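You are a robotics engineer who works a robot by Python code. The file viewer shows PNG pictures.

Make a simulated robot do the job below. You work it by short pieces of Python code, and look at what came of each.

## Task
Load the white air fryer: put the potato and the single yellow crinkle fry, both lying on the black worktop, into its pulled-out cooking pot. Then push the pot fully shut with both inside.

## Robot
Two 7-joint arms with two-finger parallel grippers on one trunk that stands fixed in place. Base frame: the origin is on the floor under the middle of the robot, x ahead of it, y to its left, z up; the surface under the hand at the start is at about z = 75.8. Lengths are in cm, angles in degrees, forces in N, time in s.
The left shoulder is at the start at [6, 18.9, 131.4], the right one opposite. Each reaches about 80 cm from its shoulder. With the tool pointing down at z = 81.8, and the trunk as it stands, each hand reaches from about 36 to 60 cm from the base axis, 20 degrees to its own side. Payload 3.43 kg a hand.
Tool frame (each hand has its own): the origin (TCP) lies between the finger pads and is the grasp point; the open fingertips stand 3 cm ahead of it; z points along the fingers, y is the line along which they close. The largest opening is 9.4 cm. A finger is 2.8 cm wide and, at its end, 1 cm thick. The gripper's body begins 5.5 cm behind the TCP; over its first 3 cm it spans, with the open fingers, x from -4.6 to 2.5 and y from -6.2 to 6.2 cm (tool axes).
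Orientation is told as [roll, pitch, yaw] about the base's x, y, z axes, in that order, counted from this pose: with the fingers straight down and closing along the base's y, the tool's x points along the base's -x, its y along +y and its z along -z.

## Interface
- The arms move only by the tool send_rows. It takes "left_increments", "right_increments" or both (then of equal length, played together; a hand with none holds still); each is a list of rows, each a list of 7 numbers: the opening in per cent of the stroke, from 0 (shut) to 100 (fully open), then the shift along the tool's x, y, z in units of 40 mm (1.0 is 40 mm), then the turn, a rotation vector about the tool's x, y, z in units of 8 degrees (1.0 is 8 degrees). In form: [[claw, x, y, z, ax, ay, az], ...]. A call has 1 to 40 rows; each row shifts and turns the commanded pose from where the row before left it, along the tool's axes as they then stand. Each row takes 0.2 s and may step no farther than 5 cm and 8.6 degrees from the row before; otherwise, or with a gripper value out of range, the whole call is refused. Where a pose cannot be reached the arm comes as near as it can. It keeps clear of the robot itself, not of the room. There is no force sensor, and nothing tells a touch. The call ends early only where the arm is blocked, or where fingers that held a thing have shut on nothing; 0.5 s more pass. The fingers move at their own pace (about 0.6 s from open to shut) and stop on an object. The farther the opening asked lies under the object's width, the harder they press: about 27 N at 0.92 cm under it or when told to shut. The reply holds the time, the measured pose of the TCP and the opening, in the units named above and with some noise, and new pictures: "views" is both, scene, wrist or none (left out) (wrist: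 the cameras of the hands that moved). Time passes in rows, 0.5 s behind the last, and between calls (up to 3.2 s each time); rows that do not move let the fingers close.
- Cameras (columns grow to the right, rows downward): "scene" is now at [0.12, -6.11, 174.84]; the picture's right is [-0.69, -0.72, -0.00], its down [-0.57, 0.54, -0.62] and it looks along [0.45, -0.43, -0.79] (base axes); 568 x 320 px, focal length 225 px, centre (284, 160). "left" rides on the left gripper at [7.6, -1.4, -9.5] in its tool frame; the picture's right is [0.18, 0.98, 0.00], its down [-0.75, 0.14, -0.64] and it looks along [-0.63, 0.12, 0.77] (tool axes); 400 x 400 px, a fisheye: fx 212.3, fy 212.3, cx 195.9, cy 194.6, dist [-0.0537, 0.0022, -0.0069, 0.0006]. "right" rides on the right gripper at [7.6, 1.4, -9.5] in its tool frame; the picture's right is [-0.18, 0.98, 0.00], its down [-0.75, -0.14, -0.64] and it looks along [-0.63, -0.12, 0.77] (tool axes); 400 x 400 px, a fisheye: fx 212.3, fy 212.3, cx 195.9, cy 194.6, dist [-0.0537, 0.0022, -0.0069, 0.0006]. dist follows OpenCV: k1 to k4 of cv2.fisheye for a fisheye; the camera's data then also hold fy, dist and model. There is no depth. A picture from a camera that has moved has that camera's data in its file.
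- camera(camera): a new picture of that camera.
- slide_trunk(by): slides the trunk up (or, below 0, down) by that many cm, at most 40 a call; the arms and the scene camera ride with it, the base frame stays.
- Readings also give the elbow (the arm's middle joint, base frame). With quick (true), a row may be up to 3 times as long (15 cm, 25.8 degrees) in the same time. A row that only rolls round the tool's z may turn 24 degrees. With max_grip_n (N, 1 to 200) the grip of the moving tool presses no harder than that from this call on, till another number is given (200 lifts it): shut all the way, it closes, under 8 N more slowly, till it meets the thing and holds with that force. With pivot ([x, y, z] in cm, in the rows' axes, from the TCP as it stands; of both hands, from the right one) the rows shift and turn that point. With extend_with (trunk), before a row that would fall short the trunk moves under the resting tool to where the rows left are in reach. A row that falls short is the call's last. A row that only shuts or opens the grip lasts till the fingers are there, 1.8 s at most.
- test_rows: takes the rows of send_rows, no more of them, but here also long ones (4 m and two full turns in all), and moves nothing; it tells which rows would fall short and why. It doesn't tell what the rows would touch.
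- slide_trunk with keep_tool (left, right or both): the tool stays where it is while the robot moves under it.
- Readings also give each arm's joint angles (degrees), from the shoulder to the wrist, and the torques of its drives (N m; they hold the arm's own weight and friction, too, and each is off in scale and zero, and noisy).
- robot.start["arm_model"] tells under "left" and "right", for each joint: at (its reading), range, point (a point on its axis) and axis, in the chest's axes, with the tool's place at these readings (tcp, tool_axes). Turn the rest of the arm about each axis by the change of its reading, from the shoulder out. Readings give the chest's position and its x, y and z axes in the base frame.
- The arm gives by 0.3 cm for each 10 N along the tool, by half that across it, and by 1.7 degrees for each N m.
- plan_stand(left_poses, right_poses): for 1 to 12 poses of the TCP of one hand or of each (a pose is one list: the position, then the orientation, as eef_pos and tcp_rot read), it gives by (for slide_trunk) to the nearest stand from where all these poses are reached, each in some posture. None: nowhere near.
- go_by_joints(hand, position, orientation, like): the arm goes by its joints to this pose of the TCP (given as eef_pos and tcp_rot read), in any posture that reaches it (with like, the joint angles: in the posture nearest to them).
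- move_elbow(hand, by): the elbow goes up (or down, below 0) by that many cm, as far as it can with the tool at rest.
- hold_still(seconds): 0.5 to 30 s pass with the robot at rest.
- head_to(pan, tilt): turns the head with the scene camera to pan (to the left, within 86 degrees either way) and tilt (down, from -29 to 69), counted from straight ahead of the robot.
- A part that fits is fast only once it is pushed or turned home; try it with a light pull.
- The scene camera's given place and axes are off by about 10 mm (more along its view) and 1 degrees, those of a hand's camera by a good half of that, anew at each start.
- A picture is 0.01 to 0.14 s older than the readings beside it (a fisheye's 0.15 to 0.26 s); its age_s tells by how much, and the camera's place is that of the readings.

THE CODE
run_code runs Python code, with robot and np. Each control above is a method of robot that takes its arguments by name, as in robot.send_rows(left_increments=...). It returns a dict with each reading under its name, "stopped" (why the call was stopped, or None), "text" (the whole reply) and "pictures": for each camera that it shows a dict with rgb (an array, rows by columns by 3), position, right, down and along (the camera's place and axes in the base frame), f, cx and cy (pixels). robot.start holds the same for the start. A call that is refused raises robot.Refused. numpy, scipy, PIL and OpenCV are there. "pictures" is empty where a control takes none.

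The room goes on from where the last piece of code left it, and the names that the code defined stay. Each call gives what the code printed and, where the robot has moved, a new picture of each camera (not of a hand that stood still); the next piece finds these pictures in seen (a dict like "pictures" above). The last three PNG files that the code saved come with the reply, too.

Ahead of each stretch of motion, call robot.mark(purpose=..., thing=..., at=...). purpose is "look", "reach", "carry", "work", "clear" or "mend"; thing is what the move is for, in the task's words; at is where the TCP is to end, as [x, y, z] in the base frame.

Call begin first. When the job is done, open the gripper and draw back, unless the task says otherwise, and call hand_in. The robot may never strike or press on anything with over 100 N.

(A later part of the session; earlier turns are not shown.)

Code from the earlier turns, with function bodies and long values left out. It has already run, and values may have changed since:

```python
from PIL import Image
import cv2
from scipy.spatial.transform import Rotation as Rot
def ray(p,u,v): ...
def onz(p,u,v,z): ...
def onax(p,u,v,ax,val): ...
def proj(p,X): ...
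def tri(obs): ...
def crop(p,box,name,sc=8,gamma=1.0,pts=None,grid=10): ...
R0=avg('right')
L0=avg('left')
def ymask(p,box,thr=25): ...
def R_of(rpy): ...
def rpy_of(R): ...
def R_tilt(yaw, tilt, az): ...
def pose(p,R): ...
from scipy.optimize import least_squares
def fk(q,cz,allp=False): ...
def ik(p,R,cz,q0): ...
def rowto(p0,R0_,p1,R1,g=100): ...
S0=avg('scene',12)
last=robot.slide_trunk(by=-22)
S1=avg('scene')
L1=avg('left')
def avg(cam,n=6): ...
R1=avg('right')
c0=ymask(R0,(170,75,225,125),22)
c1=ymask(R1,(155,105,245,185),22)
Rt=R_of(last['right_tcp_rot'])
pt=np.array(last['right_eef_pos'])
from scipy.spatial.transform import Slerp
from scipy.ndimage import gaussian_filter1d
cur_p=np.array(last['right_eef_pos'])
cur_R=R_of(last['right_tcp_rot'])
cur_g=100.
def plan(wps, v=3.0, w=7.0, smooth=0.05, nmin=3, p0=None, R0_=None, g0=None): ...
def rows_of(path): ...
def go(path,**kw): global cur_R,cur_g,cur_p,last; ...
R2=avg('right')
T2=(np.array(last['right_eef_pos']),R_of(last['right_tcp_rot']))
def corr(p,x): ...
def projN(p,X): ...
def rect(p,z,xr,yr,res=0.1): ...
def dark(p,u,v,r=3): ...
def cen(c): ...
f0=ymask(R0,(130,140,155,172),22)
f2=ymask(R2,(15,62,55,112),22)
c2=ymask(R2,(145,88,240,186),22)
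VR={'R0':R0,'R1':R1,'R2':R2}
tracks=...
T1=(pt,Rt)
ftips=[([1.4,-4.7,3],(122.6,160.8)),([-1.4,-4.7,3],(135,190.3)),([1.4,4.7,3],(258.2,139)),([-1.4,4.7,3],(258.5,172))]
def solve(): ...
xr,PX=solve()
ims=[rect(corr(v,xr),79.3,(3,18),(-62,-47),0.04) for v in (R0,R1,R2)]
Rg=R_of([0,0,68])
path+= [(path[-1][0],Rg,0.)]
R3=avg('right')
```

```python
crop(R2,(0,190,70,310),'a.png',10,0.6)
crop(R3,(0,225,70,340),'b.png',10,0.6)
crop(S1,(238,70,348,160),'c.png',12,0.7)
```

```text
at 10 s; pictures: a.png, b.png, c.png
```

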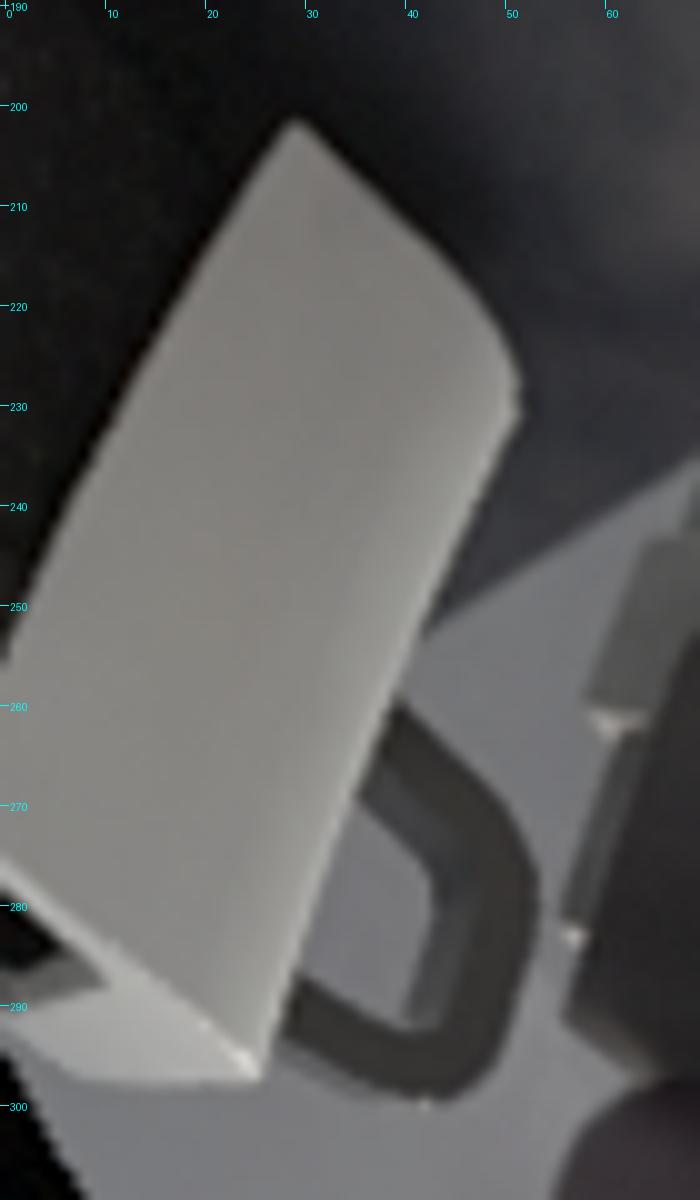

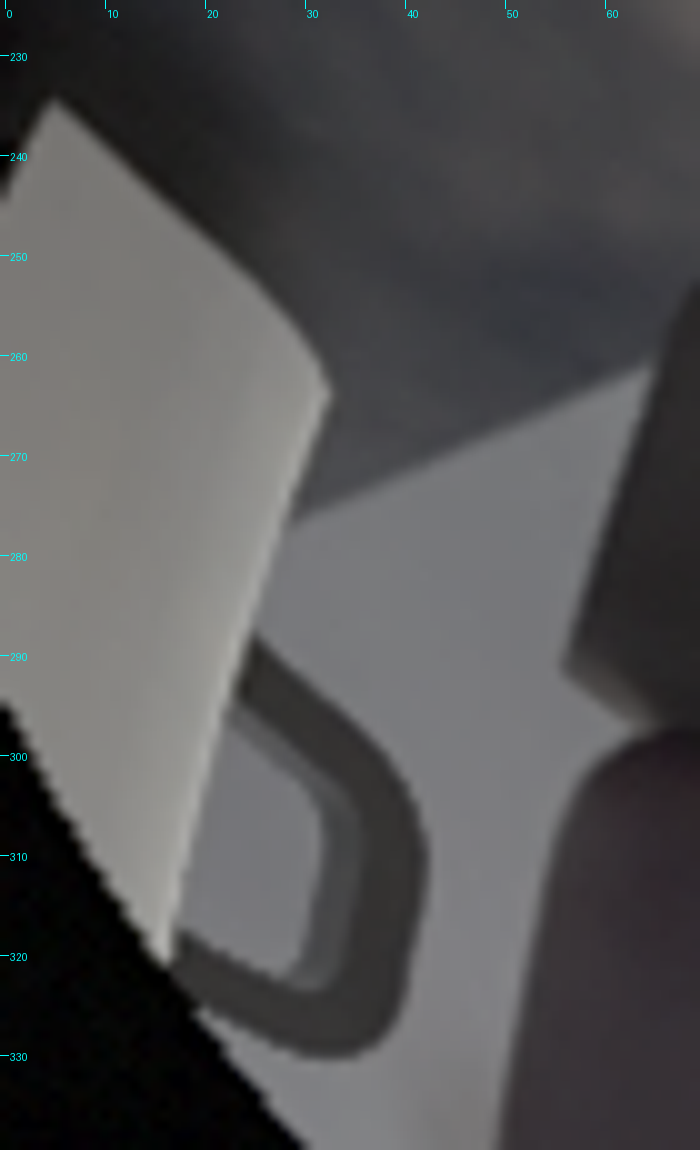

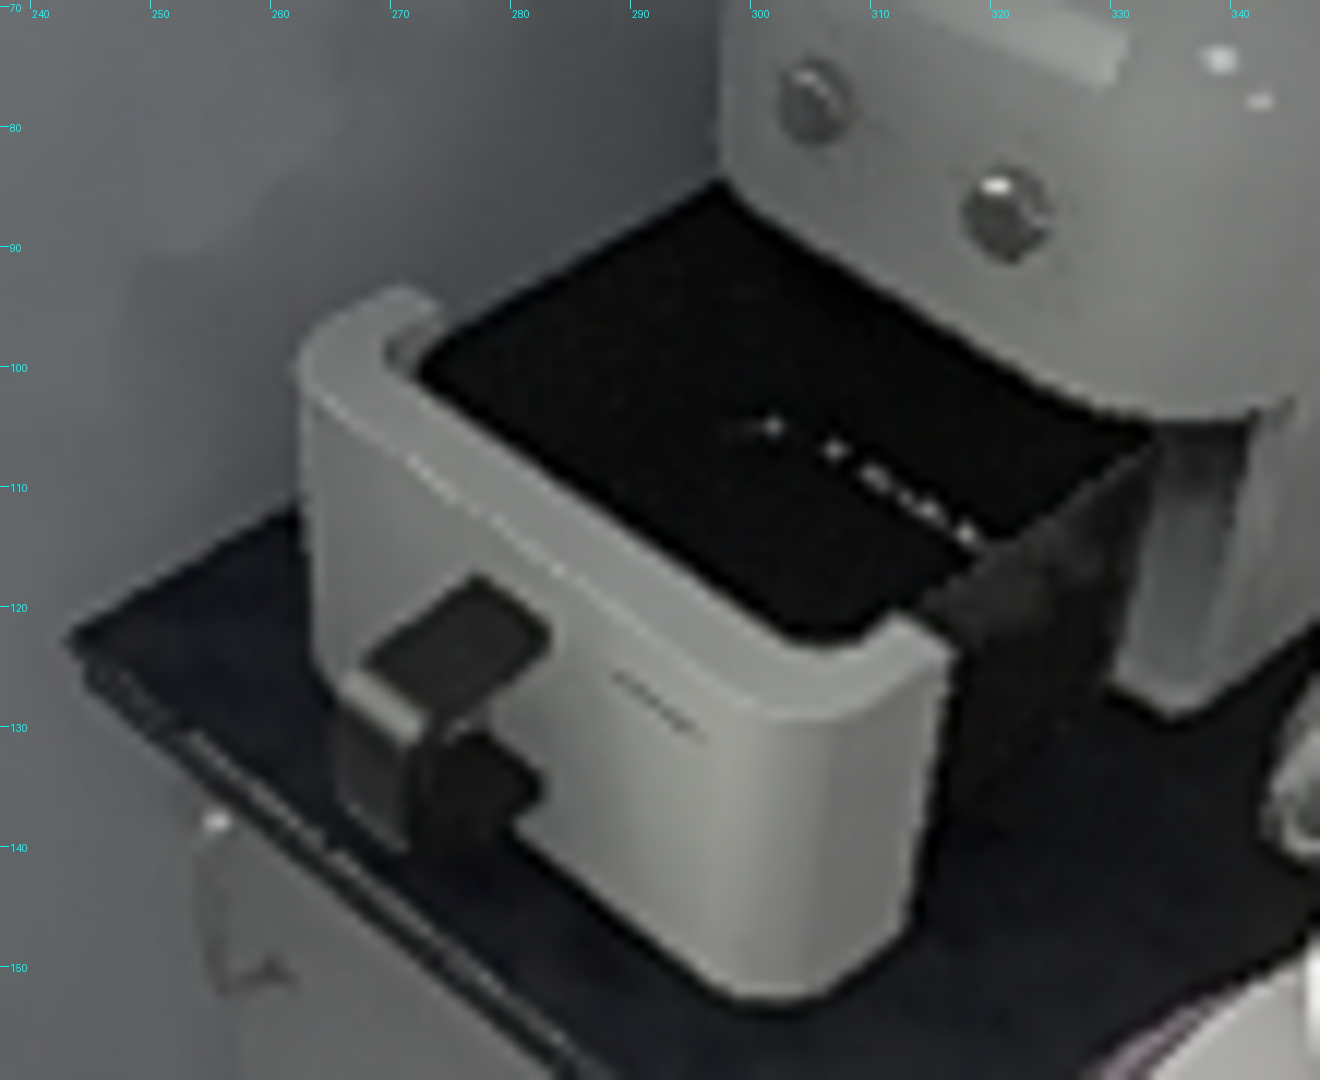

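```python
V={'R0':R0,'R1':R1,'R2':R2,'R3':R3,'S0':S0,'S1':S1,'L0':L0,'L1':L1}
tracks.update({
'fnb':[('R0',(190.5,199)),('R2',(29,201)),('R3',(4.8,234)),('S0',(307.8,175)),('S1',(313,146.8))],
'fnt':[('R0',(189.8,236.3)),('S0',(310.5,158.5)),('S1',(317,124))],
'fnt_in':[('R0',(192,244)),('S0',(307,155.5)),('S1',(312.3,120.2))],
'fft':[('S0',(271.5,128.7)),('S1',(271,93)),('L0',(12.8,192))],
'h_root_far':[('S0',(277.5,151.5)),('S1',(277.4,117.2)),('L0',(19,162))],
'h_root_near':[('S0',(282.2,155.5)),('S1',(283.4,121.7)),('L0',(17.5,152.8))],
'corner':[('S0',(247.3,151.2)),('S1',(242.7,122.6)),('L0',(58.8,186.3)),('L1',(34.5,226))],
'logo':[('S0',(289.5,161)),('S1',(292,128.2)),('L0',(14.6,138.5))],
'knob1':[('S0',(301,117.3)),('S1',(305.3,78))],
'knob2':[('S0',(314.5,126.3)),('S1',(321.3,87.2))],
'body_b':[('S0',(328,157.7)),('S1',(335.7,129.5))],
'body_t':[('S0',(334.5,138.5)),('S1',(345,102.7))],
})
# worktop texture matches
def tex(a,b,xr,centres,z=75.8,h=3.0):
    out=[]
    for cx,cy in centres:
        A=rect(corr(V[a],xr),z,(cx-h,cx+h+.01),(cy-h-.01,cy+h));B=rect(corr(V[b],xr),z,(cx-h-1,cx+h+1.01),(cy-h-1.01,cy+h+1))
        if A.max()>75 or B.max()>75 or A.sum(-1).min()<15 or B.sum(-1).min()<15: continue
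        def hp(I):
            I=I[...,0]+I[...,1];return cv2.GaussianBlur(I,(0,0),2)-cv2.GaussianBlur(I,(0,0),10)
        r=cv2.matchTemplate(hp(B),hp(A),cv2.TM_CCOEFF_NORMED);_,mx,_,(i,j)=cv2.minMaxLoc(r)
        if mx>0.8 and 0<i<20 and 0<j<20:
            dx=(i-10+.5*(r[j,i-1]-r[j,i+1])/(r[j,i-1]-2*r[j,i]+r[j,i+1]))*.1;dy=-(j-10+.5*(r[j-1,i]-r[j+1,i])/(r[j-1,i]-2*r[j,i]+r[j+1,i]))*.1
            out.append([(a,proj(corr(V[a],xr),[cx,cy,z])),(b,proj(corr(V[b],xr),[cx+dx,cy+dy,z]))])
    return out
cs=[(x,y) for x in range(-10,34,4) for y in range(-82,-53,4)]
TX=[]
for a,b in (('R0','R1'),('R0','R2'),('R1','R2'),('R1','R3'),('R2','R3')):
    t=tex(a,b,xr,cs);print(a,b,len(t));TX+=t[::max(1,len(t)//10)]
TT={'R1':T1,'R2':T2}
def bundle(show=True):
    names=list(tracks);X0=[tri([(V[a],*uv) for a,uv in tracks[n]])[0] for n in names];vk=list(V)
    o=19+6*len(vk)
    def views(x): return {k:corr(corr(V[k],x[{'R':0,'S':6,'L':12}[k[0]]:][:6]),x[19+6*i:25+6*i]) for i,k in enumerate(vk)}
    def f(x):
        r=list(x[:3]/0.4)+list(x[3:6]/0.5)+list(x[6:9]/0.9)+list(x[9:12]/0.8)+list(x[12:15]/0.4)+list(x[15:18]/0.5)+[(x[18]-75.8)/0.5]
        r+=list(x[19:o]/np.tile([.06,.06,.06,.08,.08,.08],len(vk)))
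        W=views(x)
        for i,n in enumerate(names):
            for a,uv in tracks[n]: r+=list((proj(W[a],x[o+3*i:o+3+3*i])-uv)/0.5)
        for key,T in TT.items():
            for X,uv in ftips: r+=list((proj(W[key],T[0]+T[1]@X)-uv)/2.5)
        for (a,ua),(b,ub) in TX: r+=list((onz(W[a],*ua,x[18])-onz(W[b],*ub,x[18]))[:2]/0.08)
        return np.array(r)
    x0=np.r_[np.zeros(o),np.ravel(X0)];x0[18]=75.8
    r=least_squares(f,x0,loss='soft_l1',f_scale=2,max_nfev=25);x=r.x;W=views(x)
    sd=np.sqrt(np.diag(np.linalg.inv(r.jac.T@r.jac)))
    P={n:x[o+3*i:o+3+3*i] for i,n in enumerate(names)}
    print('R',x[:6],'S',x[6:12],'L',x[12:18],'z',x[18].round(2),sd[18].round(2),'rms',r.fun.std().round(2))
    if show:
        for i,n in enumerate(names): print(n,P[n],sd[o+3*i:o+3+3*i],[round(float(np.linalg.norm(proj(W[a],P[n])-uv)),1) for a,uv in tracks[n]])
    return x[:6],x[6:12],x[12:18],W,P
xr,xs_,xl,W,PX=bundle()
```

```text
R0 R1 33
R0 R2 12
R1 R2 8
R1 R3 4
R2 R3 4
R [ 0.06 -0.26 -0.11 -0.43  0.92  0.34] S [-0.2  -0.15 -0.04 -0.12  0.61 -0.43] L [ 0.1   0.15  0.1  -0.29  0.3  -0.25] z 75.77 0.17 rms 0.43
A [  9.03 -56.25  80.45] [0.09 0.07 0.19] [0.5, 0.2, 0.1]
B [ 11.46 -51.86  80.53] [0.09 0.08 0.18] [0.1, 0.1, 0.0]
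fry [ 23.36 -71.39  75.93] [0.49 0.31 0.63] [0.0, 0.0]
fnb [ 38.28 -61.04  78.37] [0.3  0.26 0.23] [0.2, 0.1, 0.3, 0.2, 0.2]
fnt [ 38.4  -61.29  91.84] [0.46 0.31 0.41] [0.1, 0.1, 0.1]
fnt_in [ 40.73 -61.17  92.43] [0.47 0.33 0.41] [0.3, 0.4, 0.2]
fft [ 65.28 -60.89  92.42] [0.92 0.9  0.89] [0.3, 0.3, 0.1]
h_root_far [ 53.49 -53.96  89.99] [0.72 0.75 0.9 ] [0.1, 0.1, 0.0]
h_root_near [ 50.49 -54.44  89.21] [0.68 0.75 0.92] [0.2, 0.2, 0.1]
corner [ 74.84 -49.79  75.11] [0.84 0.71 0.81] [0.1, 0.2, 0.1, 0.1]
logo [ 45.52 -54.63  88.98] [0.62 0.75 0.94] [0.3, 0.1, 0.1]
knob1 [ 56.5  -73.11  98.59] [1.18 1.38 1.29] [0.0, 0.0]
knob2 [ 47.7  -73.44  98.28] [1.02 1.37 1.28] [0.0, 0.0]
body_b [ 39.51 -79.62  75.77] [1.13 2.   2.3 ] [0.2, 0.1]
body_t [ 38.28 -78.93  92.91] [0.91 1.57 1.47] [0.1, 0.1]
at 10 s; pictures: none, as the robot has not moved
```

```python
from PIL import ImageDraw
def top(p,z,xr_=(30,72),yr=(-92,-42),gain=1.6,gam=0.6,res=0.05):
    I=rect(p,z,xr_,yr,res);I=(np.clip(I*gain/255,0,1)**gam*255).astype(np.uint8);im=Image.fromarray(I);d=ImageDraw.Draw(im)
    for x in range(int(np.ceil(xr_[0]/5)*5),int(xr_[1]),5):
        d.text(((x-xr_[0])/res+2,2),str(x),fill=(0,255,255))
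        for y in range(int(np.ceil(yr[0]/5)*5),int(yr[1]),5):
            u,v=(x-xr_[0])/res,(yr[1]-y)/res;d.line([u-4,v,u+4,v],fill=(255,60,60));d.line([u,v-4,u,v+4],fill=(255,60,60));d.text((2,v),str(y),fill=(0,255,255))
    return im
top(W['S0'],92.2).save('a.png');top(W['S1'],92.2).save('b.png')
print('top',tri([(W['S0'],329,112.5),(W['S1'],341.5,68.5)]))
print('mug',onz(W['S1'],355.5,123,84.5),onz(W['S1'],355.5,123,86))
for uv in [(53.5,281),(50,293),(42,299.8),(28,294),(39.5,259),(26,297)]: print(uv,onax(W['R2'],*uv,0,50.3))
for uv in [(42.5,311),(40,324),(32,330.3),(25,288)]: print(uv,onax(W['R3'],*uv,0,50.3))
```

```text
top (array([ 43.81, -78.42, 106.35]), [0.44644896218384217, 0.4464489621838391])
mug [ 31.66 -80.99  84.5 ] [ 30.98 -79.35  86.  ]
(53.5, 281) [ 50.3  -47.27  83.74]
(50, 293) [ 50.3  -47.25  86.82]
(42, 299.8) [ 50.3  -48.62  89.34]
(28, 294) [ 50.3  -52.03  90.  ]
(39.5, 259) [ 50.3  -52.14  81.16]
(26, 297) [ 50.3  -52.28  90.9 ]
(42.5, 311) [ 50.3  -47.23  83.68]
(40, 324) [ 50.3  -47.2   86.86]
(32, 330.3) [ 50.3  -48.73  89.26]
(25, 288) [ 50.3  -52.35  81.17]
at 10 s; pictures: a.png, b.png
```

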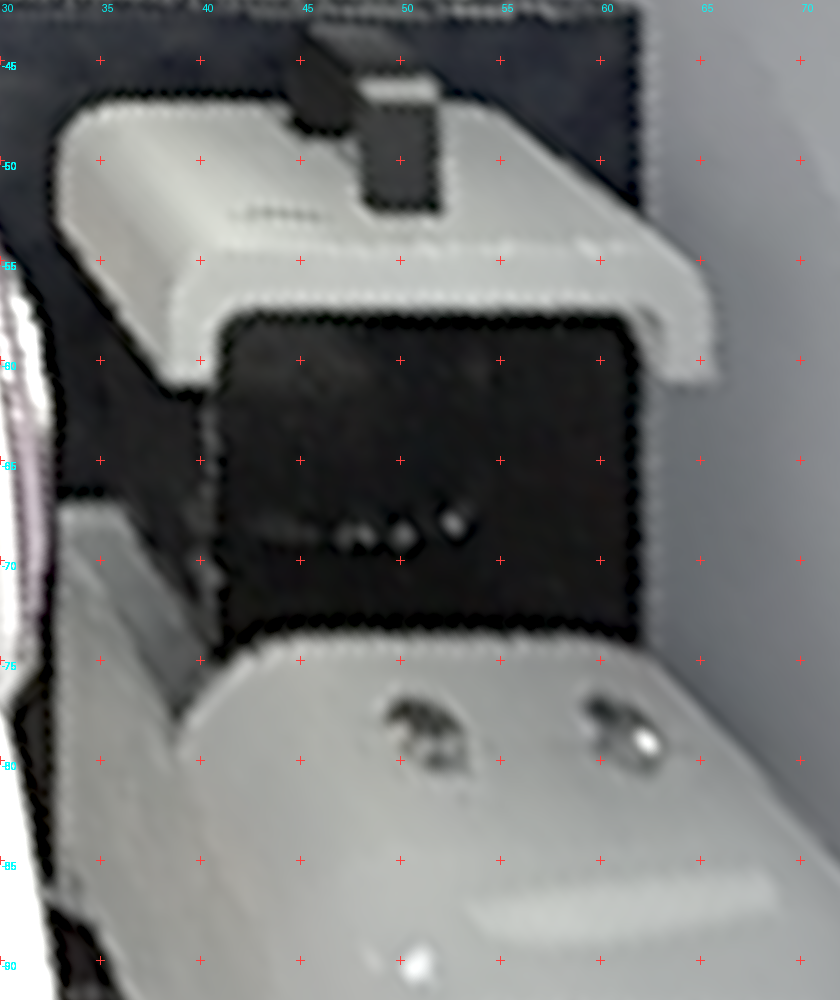

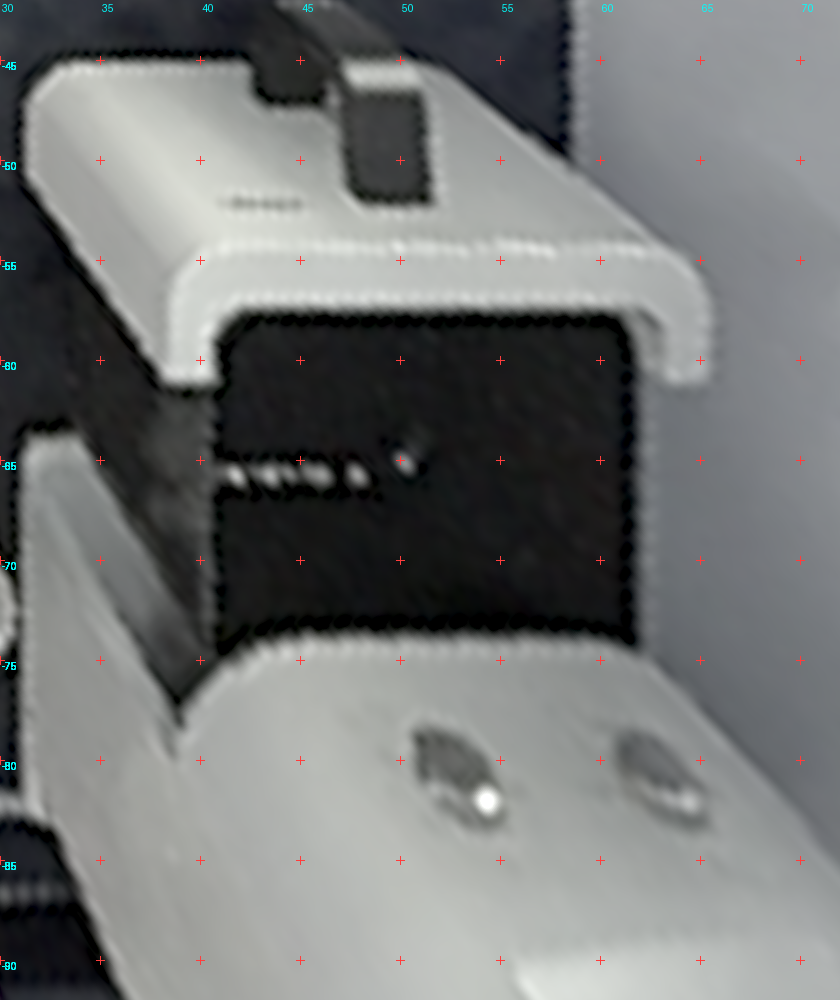

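```python
pl=np.array([28.51,-1.84,100.8]);Rl=R_of([0,0,-0.2])
box=[pl+Rl@np.array([x,y,z]) for x in (-4.6,2.5) for y in (-6.2,6.2) for z in (-5.5,-8.5)]+[pl+Rl@np.array([7.6,-1.4,-9.5])]+[pl+Rl@np.array([0,y,3]) for y in (-4.7,4.7)]+[pl+Rl@np.array([0,0,-20.5])]
crop(W['S1'],(125,165,225,275),'a.png',11,0.6,pts=box)
crop(W['S1'],(390,150,445,205),'b.png',14,0.6,pts=[W['R1']['position']])
q=dict(W['R2']);q['position']=T2[1].T@(q['position']-T2[0])
for k in ('right','down','along'): q[k]=T2[1].T@q[k]
CT=q;print(q['position'])
for uv in [(68,253),(315,228),(57,293),(333,271),(62,300),(325,283),(50,345),(348,338),(100,385),(290,385),(248,262),(304,250),(113,272),(75,270)]:
    print(uv,onax(q,*uv,0,2.5))
```

```text
[ 7.92  1.61 -9.43]
(68, 253) [ 2.5  -4.62 -5.46]
(315, 228) [ 2.5   4.72 -5.58]
(57, 293) [ 2.5  -4.51 -7.36]
(333, 271) [ 2.5   4.72 -7.3 ]
(62, 300) [ 2.5  -4.13 -7.61]
(325, 283) [ 2.5   4.33 -7.59]
(50, 345) [ 2.5  -4.32 -9.59]
(348, 338) [ 2.5   4.61 -9.55]
(100, 385) [  2.5   -2.04 -10.37]
(290, 385) [  2.5    2.85 -10.29]
(248, 262) [ 2.5   2.22 -6.32]
(304, 250) [ 2.5   4.02 -6.31]
(113, 272) [ 2.5  -2.11 -6.29]
(75, 270) [ 2.5  -3.89 -6.26]
at 10 s; pictures: a.png, b.png
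```

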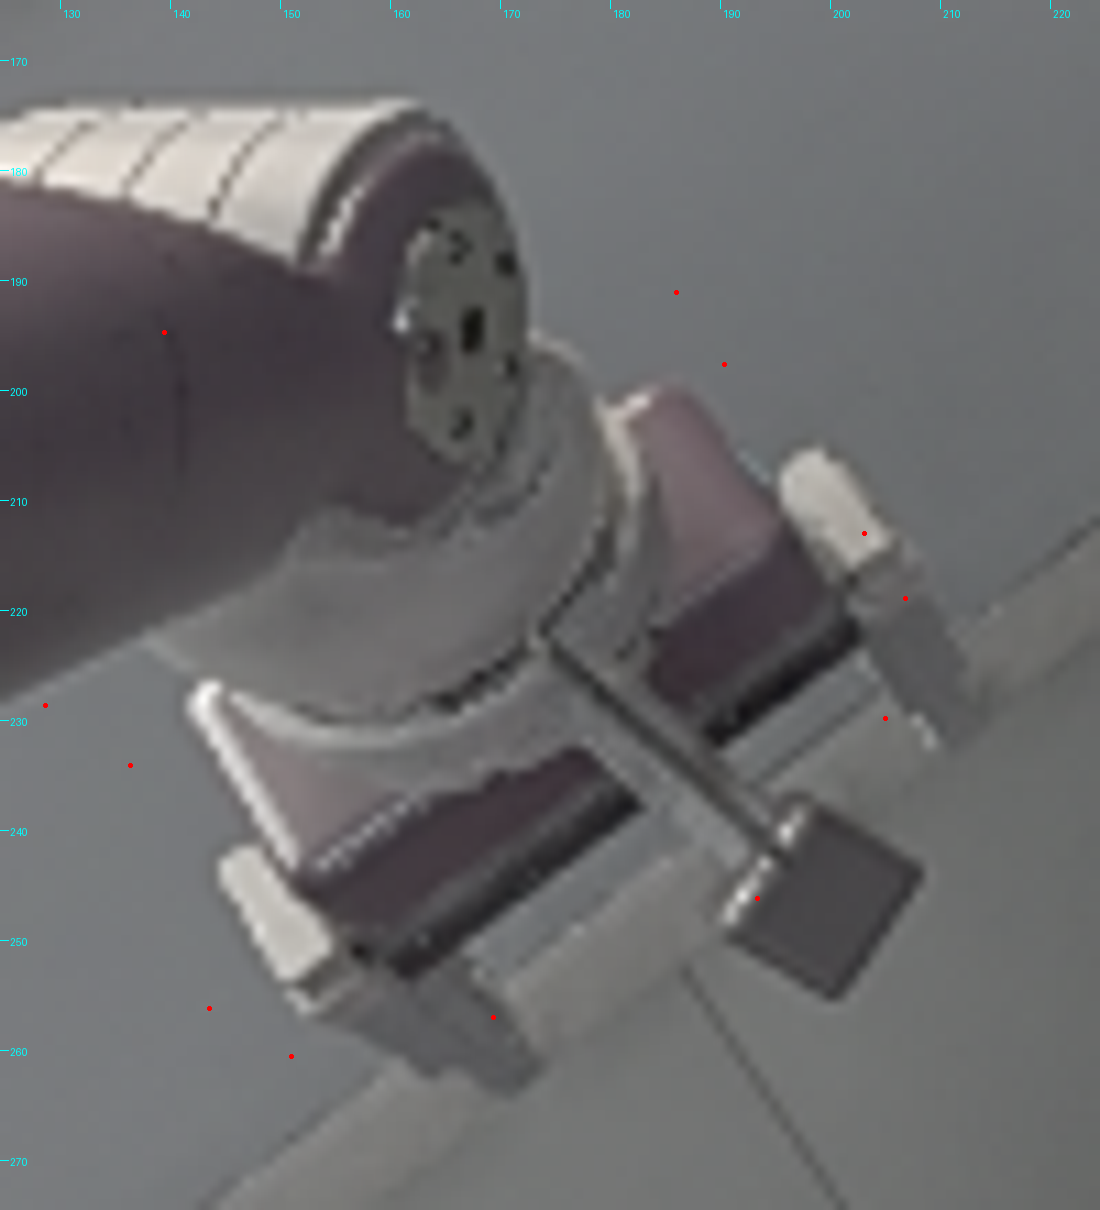

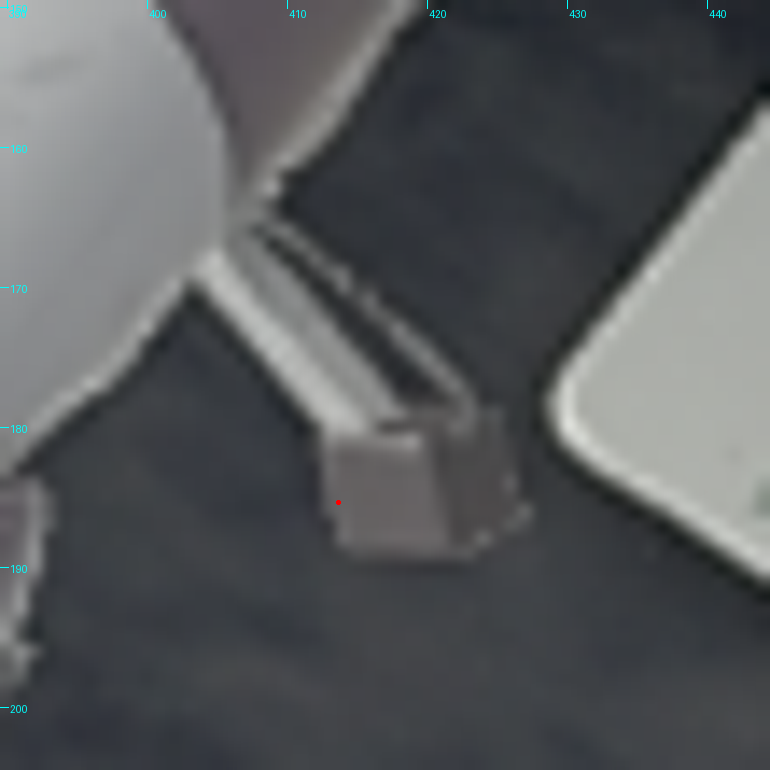

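```python
def boxpts(x,y,z,n=4): return np.array([[a,b,c] for a in np.linspace(*x,n) for b in np.linspace(*y,n) for c in np.linspace(*z,n)])
def sph(c,r,n=60):
    i=np.arange(n)+.5;ph=np.arccos(1-2*i/n);th=np.pi*(1+5**.5)*i
    return np.array(c)+np.c_[np.cos(th)*np.sin(ph),np.sin(th)*np.sin(ph),np.cos(ph)]*r
def hand(w=9.4,potato=True):
    H={'body':boxpts((-2.7,2.5),(-4.8,4.8),(-10.5,-5.5),6),'fing':np.r_[boxpts((-1.6,1.6),(-w/2-1.5,w/2+1.5),(-7,0)),boxpts((-1.4,1.4),(-w/2-1,w/2+1),(0,3))],
    'bump':boxpts((-4.6,-2.7),(-3.5,3.5),(-11,-5.5),6),'cam':sph((8.7,1.8,-10.4),1.9),
    'wrist':np.r_[np.array([[4*np.cos(a),4*np.sin(a),z] for a in np.linspace(0,6.28,16) for z in (-10.5,-12,-14,-17)]),sph((0,0,-20.5),5.5)]}
    if potato:H['pot']=sph((0,0,1.5),np.array([4.4,3.7,2.9]))
    return H
def dbox(P,lo,hi):
    lo=np.array(lo);hi=np.array(hi);q=np.abs(P-(lo+hi)/2)-(hi-lo)/2
    return np.linalg.norm(np.maximum(q,0),axis=1)+np.minimum(q.max(1),0)
ENV={'front':((38.3,-57.6,78),(65.3,-54,92.2)),'near':((40.5,-80,78),(41.6,-57,91.6)),'nearwing':((38.3,-61.2,78),(41,-57,92.2)),'far':((62.1,-80,78),(65,-57,92)),
'face':((39,-100,92.3),(65,-73.2,107)),'k1':((46,-74,96.8),(49.3,-72,100)),'k2':((54.7,-74,96.8),(58,-72,100)),'mug':((27,-86,75),(36,-73,86))}
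def clear(p,R,H,detail=False):
    d={(a,b):dbox(p+P@R.T,*e).min() for a,P in H.items() for b,e in ENV.items()}
    if detail: return [(k,round(float(v),1)) for k,v in sorted(d.items(),key=lambda t:t[1])[:4]]
    return min(d.values())
H=hand();HP=np.vstack(list(H.values()))
def clr(p,R,HP): 
    P=p+HP@R.T;return min(dbox(P,*e).min() for e in ENV.values())
from scipy.optimize import minimize
SH=np.array([6,-18.75,109.45])
for yaw in (75,90,100,110,120,135,160,180):
    def f(x):
        p=np.array([x[0],x[1],83.4]);R=R_tilt(yaw,x[2],x[3]);wr=np.linalg.norm(p-20.5*R[:,2]-SH)
        return -clr(p,R,HP)+5*max(0,wr-58.6)+0.01*x[2]
    r=min((minimize(f,x0,method='Nelder-Mead',options=dict(maxfev=500)) for x0 in ([51,-66,20,-46],[50,-65,25,-20],[50,-67,25,-70])),key=lambda r:r.fun);x=r.x
    p=np.array([x[0],x[1],83.4]);R=R_tilt(yaw,x[2],x[3])
    print(yaw,x,clear(p,R,H,True),ik(p,R,109.39,np.array([46,77,0,41,0,36,-150.])))
```

```text
75 [ 50.46 -68.54  34.07 -64.1 ] [(('cam', 'face'), 0.9), (('bump', 'front'), 0.9), (('wrist', 'front'), 0.9), (('fing', 'near'), 1.0)] (array([  44.88,   70.99,   14.84,   37.37,  -24.55,   26.32, -100.74]), np.float64(0.0005574672846721826))
90 [ 49.52 -65.25  18.86 -54.61] [(('cam', 'face'), 0.4), (('bump', 'front'), 0.4), (('cam', 'k1'), 0.4), (('fing', 'near'), 0.5)] (array([  45.89,   76.96,    0.35,   42.19,   -4.19,   41.9 , -133.24]), np.float64(7.786560680329762e-05))
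100 [ 50.68 -65.27  20.5  -46.8 ] [(('cam', 'face'), 0.1), (('bump', 'front'), 0.1), (('cam', 'k1'), 0.1), (('wrist', 'front'), 1.1)] (array([  45.95,   78.2 ,   -0.25,   40.85,   -0.44,   40.7 , -145.69]), np.float64(4.173398654608836e-05))
110 [ 50.7  -67.68  27.8  -74.26] [(('cam', 'k1'), 0.2), (('bump', 'front'), 0.2), (('cam', 'face'), 0.5), (('wrist', 'front'), 1.2)] (array([  43.21,   82.52,   -1.12,   34.96,  -21.35,   41.32, -139.88]), np.float64(0.00011913764184533806))
120 [ 48.66 -70.76  40.34 -90.25] [(('cam', 'face'), 0.9), (('cam', 'k1'), 0.9), (('fing', 'near'), 0.9), (('wrist', 'front'), 1.1)] (array([  42.08,   84.54,    2.9 ,   29.46,  -44.87,   43.1 , -133.83]), np.float64(0.00026307513887860207))
135 [ 49.72 -68.2   26.32 -69.05] [(('bump', 'near'), 0.9), (('cam', 'k2'), 0.9), (('bump', 'front'), 0.9), (('cam', 'face'), 0.9)] (array([  45.23,   80.8 ,   -1.19,   38.4 ,  -16.58,   38.81, -169.41]), np.float64(9.110966352696476e-05))
160 [ 50.59 -68.63  27.32 -66.59] [(('body', 'front'), 1.7), (('fing', 'face'), 1.7), (('bump', 'near'), 1.7), (('cam', 'k2'), 2.0)] (array([  43.19,   79.97,  -12.27,   62.32,  -36.42,   24.33, -171.  ]), np.float64(3.812581338317167))
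180 [ 49.52 -68.26  24.75 -71.85] [(('body', 'front'), 2.0), (('bump', 'near'), 2.0), (('fing', 'face'), 2.0), (('fing', 'front'), 2.1)] (array([  43.26,   75.86,  -12.27,   74.52,  -56.21,   18.57, -171.  ]), np.float64(6.319192158070144))
at 10 s; pictures: none, as the robot has not moved
```

```python
def lowz(R,H): return min((H['fing']@R.T)[:,2].min()-0.3,(H['pot']@R.T)[:,2].min())
res={}
for gap in (0.3,1.5):
  for yaw in (-180,-150,-30,0,30,60,90,135,145,155):
    def mk(x):
        R=R_tilt(yaw,x[2],x[3]);return np.array([x[0],x[1],79+gap-lowz(R,H)]),R
    def f(x):
        p,R=mk(x);wr=np.linalg.norm(p-20.5*R[:,2]-SH)
        return -clr(p,R,HP)+5*max(0,wr-58.4)+0.02*abs(x[2])
    r=min((minimize(f,x0,method='Nelder-Mead',options=dict(maxfev=400)) for x0 in ([51,-66,20,-46],[47,-67,25,-100],[50,-68,28,-70])),key=lambda r:r.fun);x=r.x
    p,R=mk(x);q,e=ik(p,R,109.39,np.array([46,77,0,41,0,36,np.clip(-yaw-46.,-170,170)]))
    res[gap,yaw]=(p,R)
    print(gap,yaw,x,p[2].round(1),clear(p,R,H,True)[:3],q.round(0),round(e,2))
```

```text
0.3 -180 [ 50.16 -67.5   22.13 -52.79] 84.4 [(('fing', 'front'), 1.8), (('fing', 'face'), 1.8), (('bump', 'near'), 1.9)] [ 47.  81.  -3.  36.  -3.  43. 135.] 0.0
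0.3 -150 [ 51.16 -67.65  24.5  -51.48] 84.8 [(('body', 'front'), 1.6), (('bump', 'near'), 1.6), (('fing', 'face'), 1.6)] [ 47.  81.  -2.  36.  -3.  41. 105.] 0.0
0.3 -30 [ 45.02 -64.18  13.01 -38.89] 83.7 [(('fing', 'near'), -0.5), (('fing', 'front'), -0.5), (('body', 'near'), -0.5)] [ 50.  69.   4.  52.   4.  42. -23.] 0.0
0.3 0 [ 47.25 -67.8   19.97 -48.5 ] 84.2 [(('body', 'near'), 1.2), (('cam', 'nearwing'), 1.2), (('fing', 'face'), 1.2)] [ 50.  76.   0.  43.   1.  41. -51.] 0.0
0.3 30 [ 48.3  -68.15  23.05 -77.84] 84.7 [(('fing', 'face'), 1.4), (('body', 'front'), 1.4), (('body', 'near'), 1.4)] [ 46.  81.  -2.  36. -17.  47. -66.] 0.0
0.3 60 [ 49.96 -70.79  38.85 -82.73] 84.8 [(('wrist', 'front'), 1.7), (('fing', 'near'), 1.7), (('cam', 'face'), 1.7)] [ 43.  81.   5.  29. -39.  39. -77.] 0.0
0.3 90 [ 50.22 -64.8   20.36 -48.95] 84.1 [(('cam', 'k1'), 0.2), (('bump', 'front'), 0.2), (('cam', 'face'), 0.8)] [  46.   75.    1.   45.   -2.   39. -135.] 0.0
0.3 135 [ 49.94 -68.58  28.94 -68.22] 83.9 [(('cam', 'k2'), 1.0), (('bump', 'near'), 1.0), (('bump', 'front'), 1.0)] [  45.   78.    1.   40.  -19.   35. -167.] 0.0
0.3 145 [ 52.42 -69.28  37.67 -58.64] 84.2 [(('cam', 'k2'), 1.4), (('bump', 'front'), 1.4), (('wrist', 'front'), 1.4)] [  45.   76.    5.   42.  -23.   22. -171.] 0.0
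0.3 155 [ 50.51 -68.48  27.84 -63.87] 84.4 [(('cam', 'k2'), 1.5), (('body', 'front'), 1.5), (('bump', 'near'), 1.5)] [  44.   79.  -12.   62.  -31.   25. -171.] 3.16
1.5 -180 [ 49.35 -66.98  18.93 -51.2 ] 85.4 [(('fing', 'front'), 1.6), (('fing', 'face'), 1.6), (('bump', 'near'), 1.6)] [ 48.  80.  -3.  37.  -2.  47. 133.] 0.0
1.5 -150 [ 51.08 -66.87  22.24 -41.6 ] 85.8 [(('fing', 'front'), 1.6), (('fing', 'face'), 1.6), (('bump', 'near'), 1.6)] [ 47.  80.  -3.  37.   3.  44. 101.] 0.0
1.5 -30 [  44.84  -68.06   20.82 -100.51] 85.7 [(('fing', 'near'), -0.3), (('pot', 'near'), -0.3), (('cam', 'nearwing'), -0.2)] [ 46.  83. -12.  44. -21.  54.  -6.] 0.15
1.5 0 [ 46.97 -67.44  17.76 -46.41] 85.2 [(('fing', 'face'), 1.2), (('body', 'near'), 1.3), (('cam', 'nearwing'), 1.4)] [ 50.  76.  -1.  42.   2.  45. -51.] 0.0
1.5 30 [ 49.01 -67.01  18.61 -58.56] 85.5 [(('fing', 'front'), 1.6), (('body', 'near'), 1.6), (('cam', 'near'), 1.6)] [ 47.  80.  -3.  37.  -5.  48. -74.] 0.0
1.5 60 [ 49.74 -68.27  25.91 -74.54] 85.7 [(('bump', 'front'), 1.2), (('cam', 'face'), 1.2), (('fing', 'near'), 1.2)] [ 45.  80.  -2.  36. -18.  45. -94.] 0.0
1.5 90 [ 49.88 -64.77  23.01 -43.92] 85.5 [(('cam', 'k1'), 0.3), (('fing', 'near'), 0.3), (('bump', 'front'), 0.3)] [  47.   69.    4.   51.    2.   33. -138.] 0.0
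1.5 135 [ 50.16 -68.89  30.96 -66.54] 85.1 [(('cam', 'k2'), 1.1), (('bump', 'near'), 1.1), (('bump', 'front'), 1.1)] [  45.   75.    3.   42.  -21.   32. -165.] 0.0
1.5 145 [ 48.96 -67.76  25.02 -79.28] 85.6 [(('body', 'front'), 1.1), (('bump', 'front'), 1.1), (('cam', 'k2'), 1.1)] [  44.   81.  -12.   52.  -25.   40. -171.] 1.28
1.5 155 [ 49.39 -67.71  23.26 -73.43] 85.6 [(('body', 'front'), 1.4), (('bump', 'near'), 1.4), (('fing', 'face'), 1.4)] [  43.   77.  -12.   63.  -31.   32. -171.] 3.99
at 10 s; pictures: none, as the robot has not moved
```

```python
_hand=hand
def hand(w=9.4,potato=True):
    H=_hand(w,potato)
    H['stalk']=np.vstack([sph(np.array([3,0.5,-12.])*(1-t)+np.array([8,1.7,-10.8])*t,0.8,14) for t in np.linspace(0,1,7)])
    return H
H=hand();HP=np.vstack(list(H.values()))
for gap in (0.3,1.0):
  for yaw in (0,8,15,22,30,40):
    def mk(x):
        R=R_tilt(yaw,x[2],x[3]);return np.array([x[0],x[1],79+gap-lowz(R,H)]),R
    def f(x):
        p,R=mk(x);wr=np.linalg.norm(p-20.5*R[:,2]-SH)
        return -clr(p,R,HP)+5*max(0,wr-58.4)+0.02*abs(x[2])
    r=min((minimize(f,x0,method='Nelder-Mead',options=dict(maxfev=600)) for x0 in ([48,-67,18,-46],[47,-67,22,-90],[48,-68,20,-70])),key=lambda r:r.fun);x=r.x
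    p,R=mk(x);q,e=ik(p,R,109.39,np.array([46,77,0,41,0,36,np.clip(-yaw-46.,-170,170)]))
    res[gap,yaw]=(p,R)
    print(gap,yaw,x,p[2].round(1),'potato bottom',((H['pot']@R.T)[:,2].min()+p[2]).round(1),clear(p,R,H,True),q.round(0),round(e,2))
```

```text
0.3 0 [ 46.78 -67.52  16.05 -51.12] 84.0 potato bottom 79.6 [(('fing', 'face'), 1.2), (('body', 'near'), 1.2), (('pot', 'near'), 1.2), (('cam', 'nearwing'), 1.2)] [ 50.  80.  -2.  38.  -0.  48. -50.] 0.0
0.3 8 [ 47.74 -67.03  16.19 -52.1 ] 84.1 potato bottom 79.7 [(('cam', 'nearwing'), 1.5), (('fing', 'face'), 1.5), (('stalk', 'near'), 1.5), (('body', 'near'), 1.5)] [ 49.  81.  -3.  37.  -1.  49. -56.] 0.0
0.3 15 [ 47.55 -67.25  17.91 -72.53] 84.2 potato bottom 79.9 [(('cam', 'near'), 1.5), (('fing', 'front'), 1.5), (('body', 'near'), 1.5), (('body', 'front'), 1.6)] [ 47.  81.  -3.  37. -10.  50. -56.] 0.0
0.3 22 [ 47.84 -67.54  19.76 -75.14] 84.4 potato bottom 80.0 [(('cam', 'near'), 1.4), (('body', 'front'), 1.4), (('body', 'near'), 1.4), (('fing', 'front'), 1.7)] [ 46.  81.  -3.  37. -13.  49. -61.] 0.0
0.3 30 [ 48.4  -68.11  22.78 -76.2 ] 84.6 potato bottom 80.2 [(('body', 'near'), 1.5), (('body', 'front'), 1.5), (('fing', 'face'), 1.5), (('cam', 'near'), 1.5)] [ 46.  81.  -2.  36. -16.  46. -67.] 0.0
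0.3 40 [ 49.27 -68.57  25.   -71.66] 84.8 potato bottom 80.4 [(('bump', 'front'), 1.4), (('cam', 'near'), 1.4), (('fing', 'face'), 1.4), (('body', 'near'), 1.5)] [ 46.  81.  -2.  36. -16.  43. -76.] 0.0
1.0 0 [ 46.81 -67.43  16.82 -49.39] 84.7 potato bottom 80.3 [(('cam', 'nearwing'), 1.2), (('fing', 'face'), 1.2), (('body', 'near'), 1.2), (('pot', 'near'), 1.2)] [ 50.  77.  -1.  41.   0.  46. -50.] 0.0
1.0 8 [ 47.44 -67.15  16.6  -60.57] 84.8 potato bottom 80.6 [(('fing', 'face'), 1.6), (('body', 'near'), 1.6), (('cam', 'nearwing'), 1.6), (('fing', 'front'), 1.6)] [ 48.  79.  -3.  38.  -5.  49. -54.] 0.0
1.0 15 [ 48.23 -66.92  16.67 -49.68] 84.8 potato bottom 80.5 [(('body', 'near'), 1.5), (('fing', 'front'), 1.5), (('cam', 'near'), 1.5), (('fing', 'face'), 1.6)] [ 49.  80.  -3.  37.  -0.  49. -63.] 0.0
1.0 22 [ 48.23 -67.27  18.64 -67.11] 85.0 potato bottom 80.6 [(('body', 'near'), 1.6), (('cam', 'near'), 1.6), (('fing', 'face'), 1.6), (('fing', 'front'), 1.6)] [ 47.  80.  -3.  37.  -8.  49. -64.] 0.0
1.0 30 [ 48.75 -67.37  19.86 -67.2 ] 85.1 potato bottom 80.7 [(('body', 'front'), 1.6), (('body', 'near'), 1.6), (('cam', 'near'), 1.6), (('fing', 'face'), 1.6)] [ 46.  80.  -3.  37.  -9.  48. -71.] 0.0
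1.0 40 [ 49.71 -67.86  22.64 -63.43] 85.3 potato bottom 80.9 [(('cam', 'near'), 1.6), (('fing', 'face'), 1.6), (('bump', 'front'), 1.6), (('body', 'front'), 1.8)] [ 46.  80.  -3.  37.  -9.  45. -81.] 0.0
at 10 s; pictures: none, as the robot has not moved
```

```python
def check(path,H,step=1):
    q=np.array(last['right_joint angles'])
    for i,(p,R,g) in enumerate(path):
        q,e=ik(p,R,last['chest position'][2],q)
        if i%step==0 or i==len(path)-1: print(i,p.round(1),round(g),q.round(0),round(e,2),clear(p,R,H,True)[:2])
    rows=np.array(rows_of(path));print('max step',np.linalg.norm(rows[:,1:4],axis=1).max()*4,np.linalg.norm(rows[:,4:],axis=1).max()*8)
    print(robot.test_rows(right_increments=rows.tolist())['text'])
Hh=hand(7.4)
Ra=R_tilt(12,22,-50)
path=plan([([12,-55,90],R_tilt(60,2,-70),0),([30,-61,100.5],R_tilt(32,14,-58),0),([48.6,-65.2,99],Ra,0)],v=3.2,smooth=0.07)
check(path,Hh)
```

```text
0 [ 10.9 -54.1  81. ] 0 [  82.   35.   28.  102.    0.   15. -150.] 0.0 [(('body', 'mug'), 19.5), (('fing', 'mug'), 19.5)]
1 [ 11.2 -54.3  83.1] 0 [  82.   32.   26.  103.    1.   18. -148.] 0.0 [(('fing', 'mug'), 19.1), (('body', 'mug'), 19.3)]
2 [ 11.7 -54.7  86.2] 0 [  81.   28.   25.  105.    1.   21. -145.] 0.0 [(('fing', 'mug'), 18.5), (('body', 'mug'), 19.5)]
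3 [ 12.7 -55.1  88.8] 0 [  80.   25.   23.  106.    2.   25. -141.] 0.0 [(('fing', 'mug'), 17.7), (('pot', 'mug'), 19.2)]
4 [ 14.5 -55.8  91. ] 0 [  78.   23.   21.  105.    3.   27. -136.] 0.0 [(('fing', 'mug'), 16.4), (('pot', 'mug'), 17.8)]
5 [ 16.9 -56.6  92.8] 0 [  75.   23.   19.  104.    4.   30. -130.] 0.0 [(('fing', 'mug'), 14.7), (('pot', 'mug'), 16.2)]
6 [ 19.5 -57.5  94.3] 0 [  72.   23.   18.  102.    4.   31. -124.] 0.0 [(('fing', 'mug'), 13.5), (('fing', 'nearwing'), 14.2)]
7 [ 22.1 -58.4  95.9] 0 [  69.   23.   16.   99.    4.   33. -116.] 0.0 [(('fing', 'nearwing'), 11.8), (('fing', 'front'), 12.3)]
8 [ 24.7 -59.2  97.4] 0 [  66.   24.   14.   96.    3.   35. -109.] 0.0 [(('fing', 'nearwing'), 9.7), (('pot', 'nearwing'), 10.0)]
9 [ 27.4 -60.1  98.8] 0 [  63.   26.   13.   93.    3.   37. -101.] 0.0 [(('pot', 'nearwing'), 8.0), (('pot', 'front'), 8.2)]
10 [ 30.2 -60.9  99.7] 0 [ 61.  28.  11.  89.   2.  38. -94.] 0.0 [(('pot', 'nearwing'), 6.5), (('pot', 'front'), 6.8)]
11 [ 33.2 -61.7 100. ] 0 [ 58.  31.  10.  85.   1.  39. -88.] 0.0 [(('pot', 'nearwing'), 4.8), (('pot', 'front'), 5.7)]
12 [ 36.2 -62.4 100. ] 0 [ 55.  35.   8.  80.   1.  40. -81.] 0.0 [(('pot', 'nearwing'), 3.8), (('fing', 'nearwing'), 4.3)]
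13 [ 39.3 -63.1  99.7] 0 [ 53.  40.   7.  74.   1.  41. -76.] 0.0 [(('fing', 'nearwing'), 3.3), (('pot', 'nearwing'), 3.4)]
14 [ 42.4 -63.8  99.5] 0 [ 51.  45.   5.  68.   0.  43. -70.] 0.0 [(('fing', 'nearwing'), 2.9), (('fing', 'near'), 3.5)]
15 [ 45.5 -64.5  99.2] 0 [ 49.  50.   3.  61.  -1.  45. -64.] 0.0 [(('fing', 'k1'), 2.0), (('fing', 'face'), 3.2)]
16 [ 47.6 -65.   99.1] 0 [ 48.  55.   1.  56.  -1.  47. -60.] 0.0 [(('fing', 'k1'), 1.5), (('fing', 'face'), 2.7)]
17 [ 48.6 -65.2  99. ] 0 [ 47.  57.  -0.  53.  -1.  48. -58.] 0.0 [(('fing', 'k1'), 1.2), (('fing', 'face'), 2.4)]
max step 3.1838089747007343 4.4702392375075
every row is in reach
at 10 s; pictures: scene
```

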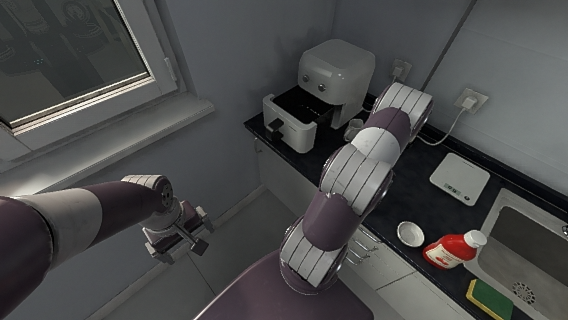

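```python
robot.mark(purpose="carry",thing="potato",at=[47.9,-67.1,84.1])
Ra=R_tilt(12,19,-52)
path=plan([([12,-55,90],R_tilt(60,2,-70),0),([30,-60,100.5],R_tilt(32,12,-58),0),([47.6,-63.6,98.8],Ra,0)],v=3.2,smooth=0.07)
go(path)
R4=avg('right',10);S4=avg('scene');T4=(np.array(last['right_eef_pos']),R_of(last['right_tcp_rot']))
crop(R4,(0,0,400,400),'a.png',3,0.55,grid=20)
crop(S4,(230,40,380,180),'b.png',8,0.6)
```

```text
18 rows; stopped None pos [ 47.63 -63.56  98.91] err [0.03 0.04 0.11] roterr [-0.2  -0.04  0.33] w 7.36
  q [46.3, 52.9, 2.4, 56.2, -2.3, 49.4, -57.4] tau [0.18, -19.2, -12.01, -5.8, 0.01, -0.67, -0.04] chest [0.01, -0.19, 109.31]
at 14 s; pictures: scene, right, a.png, b.png
```

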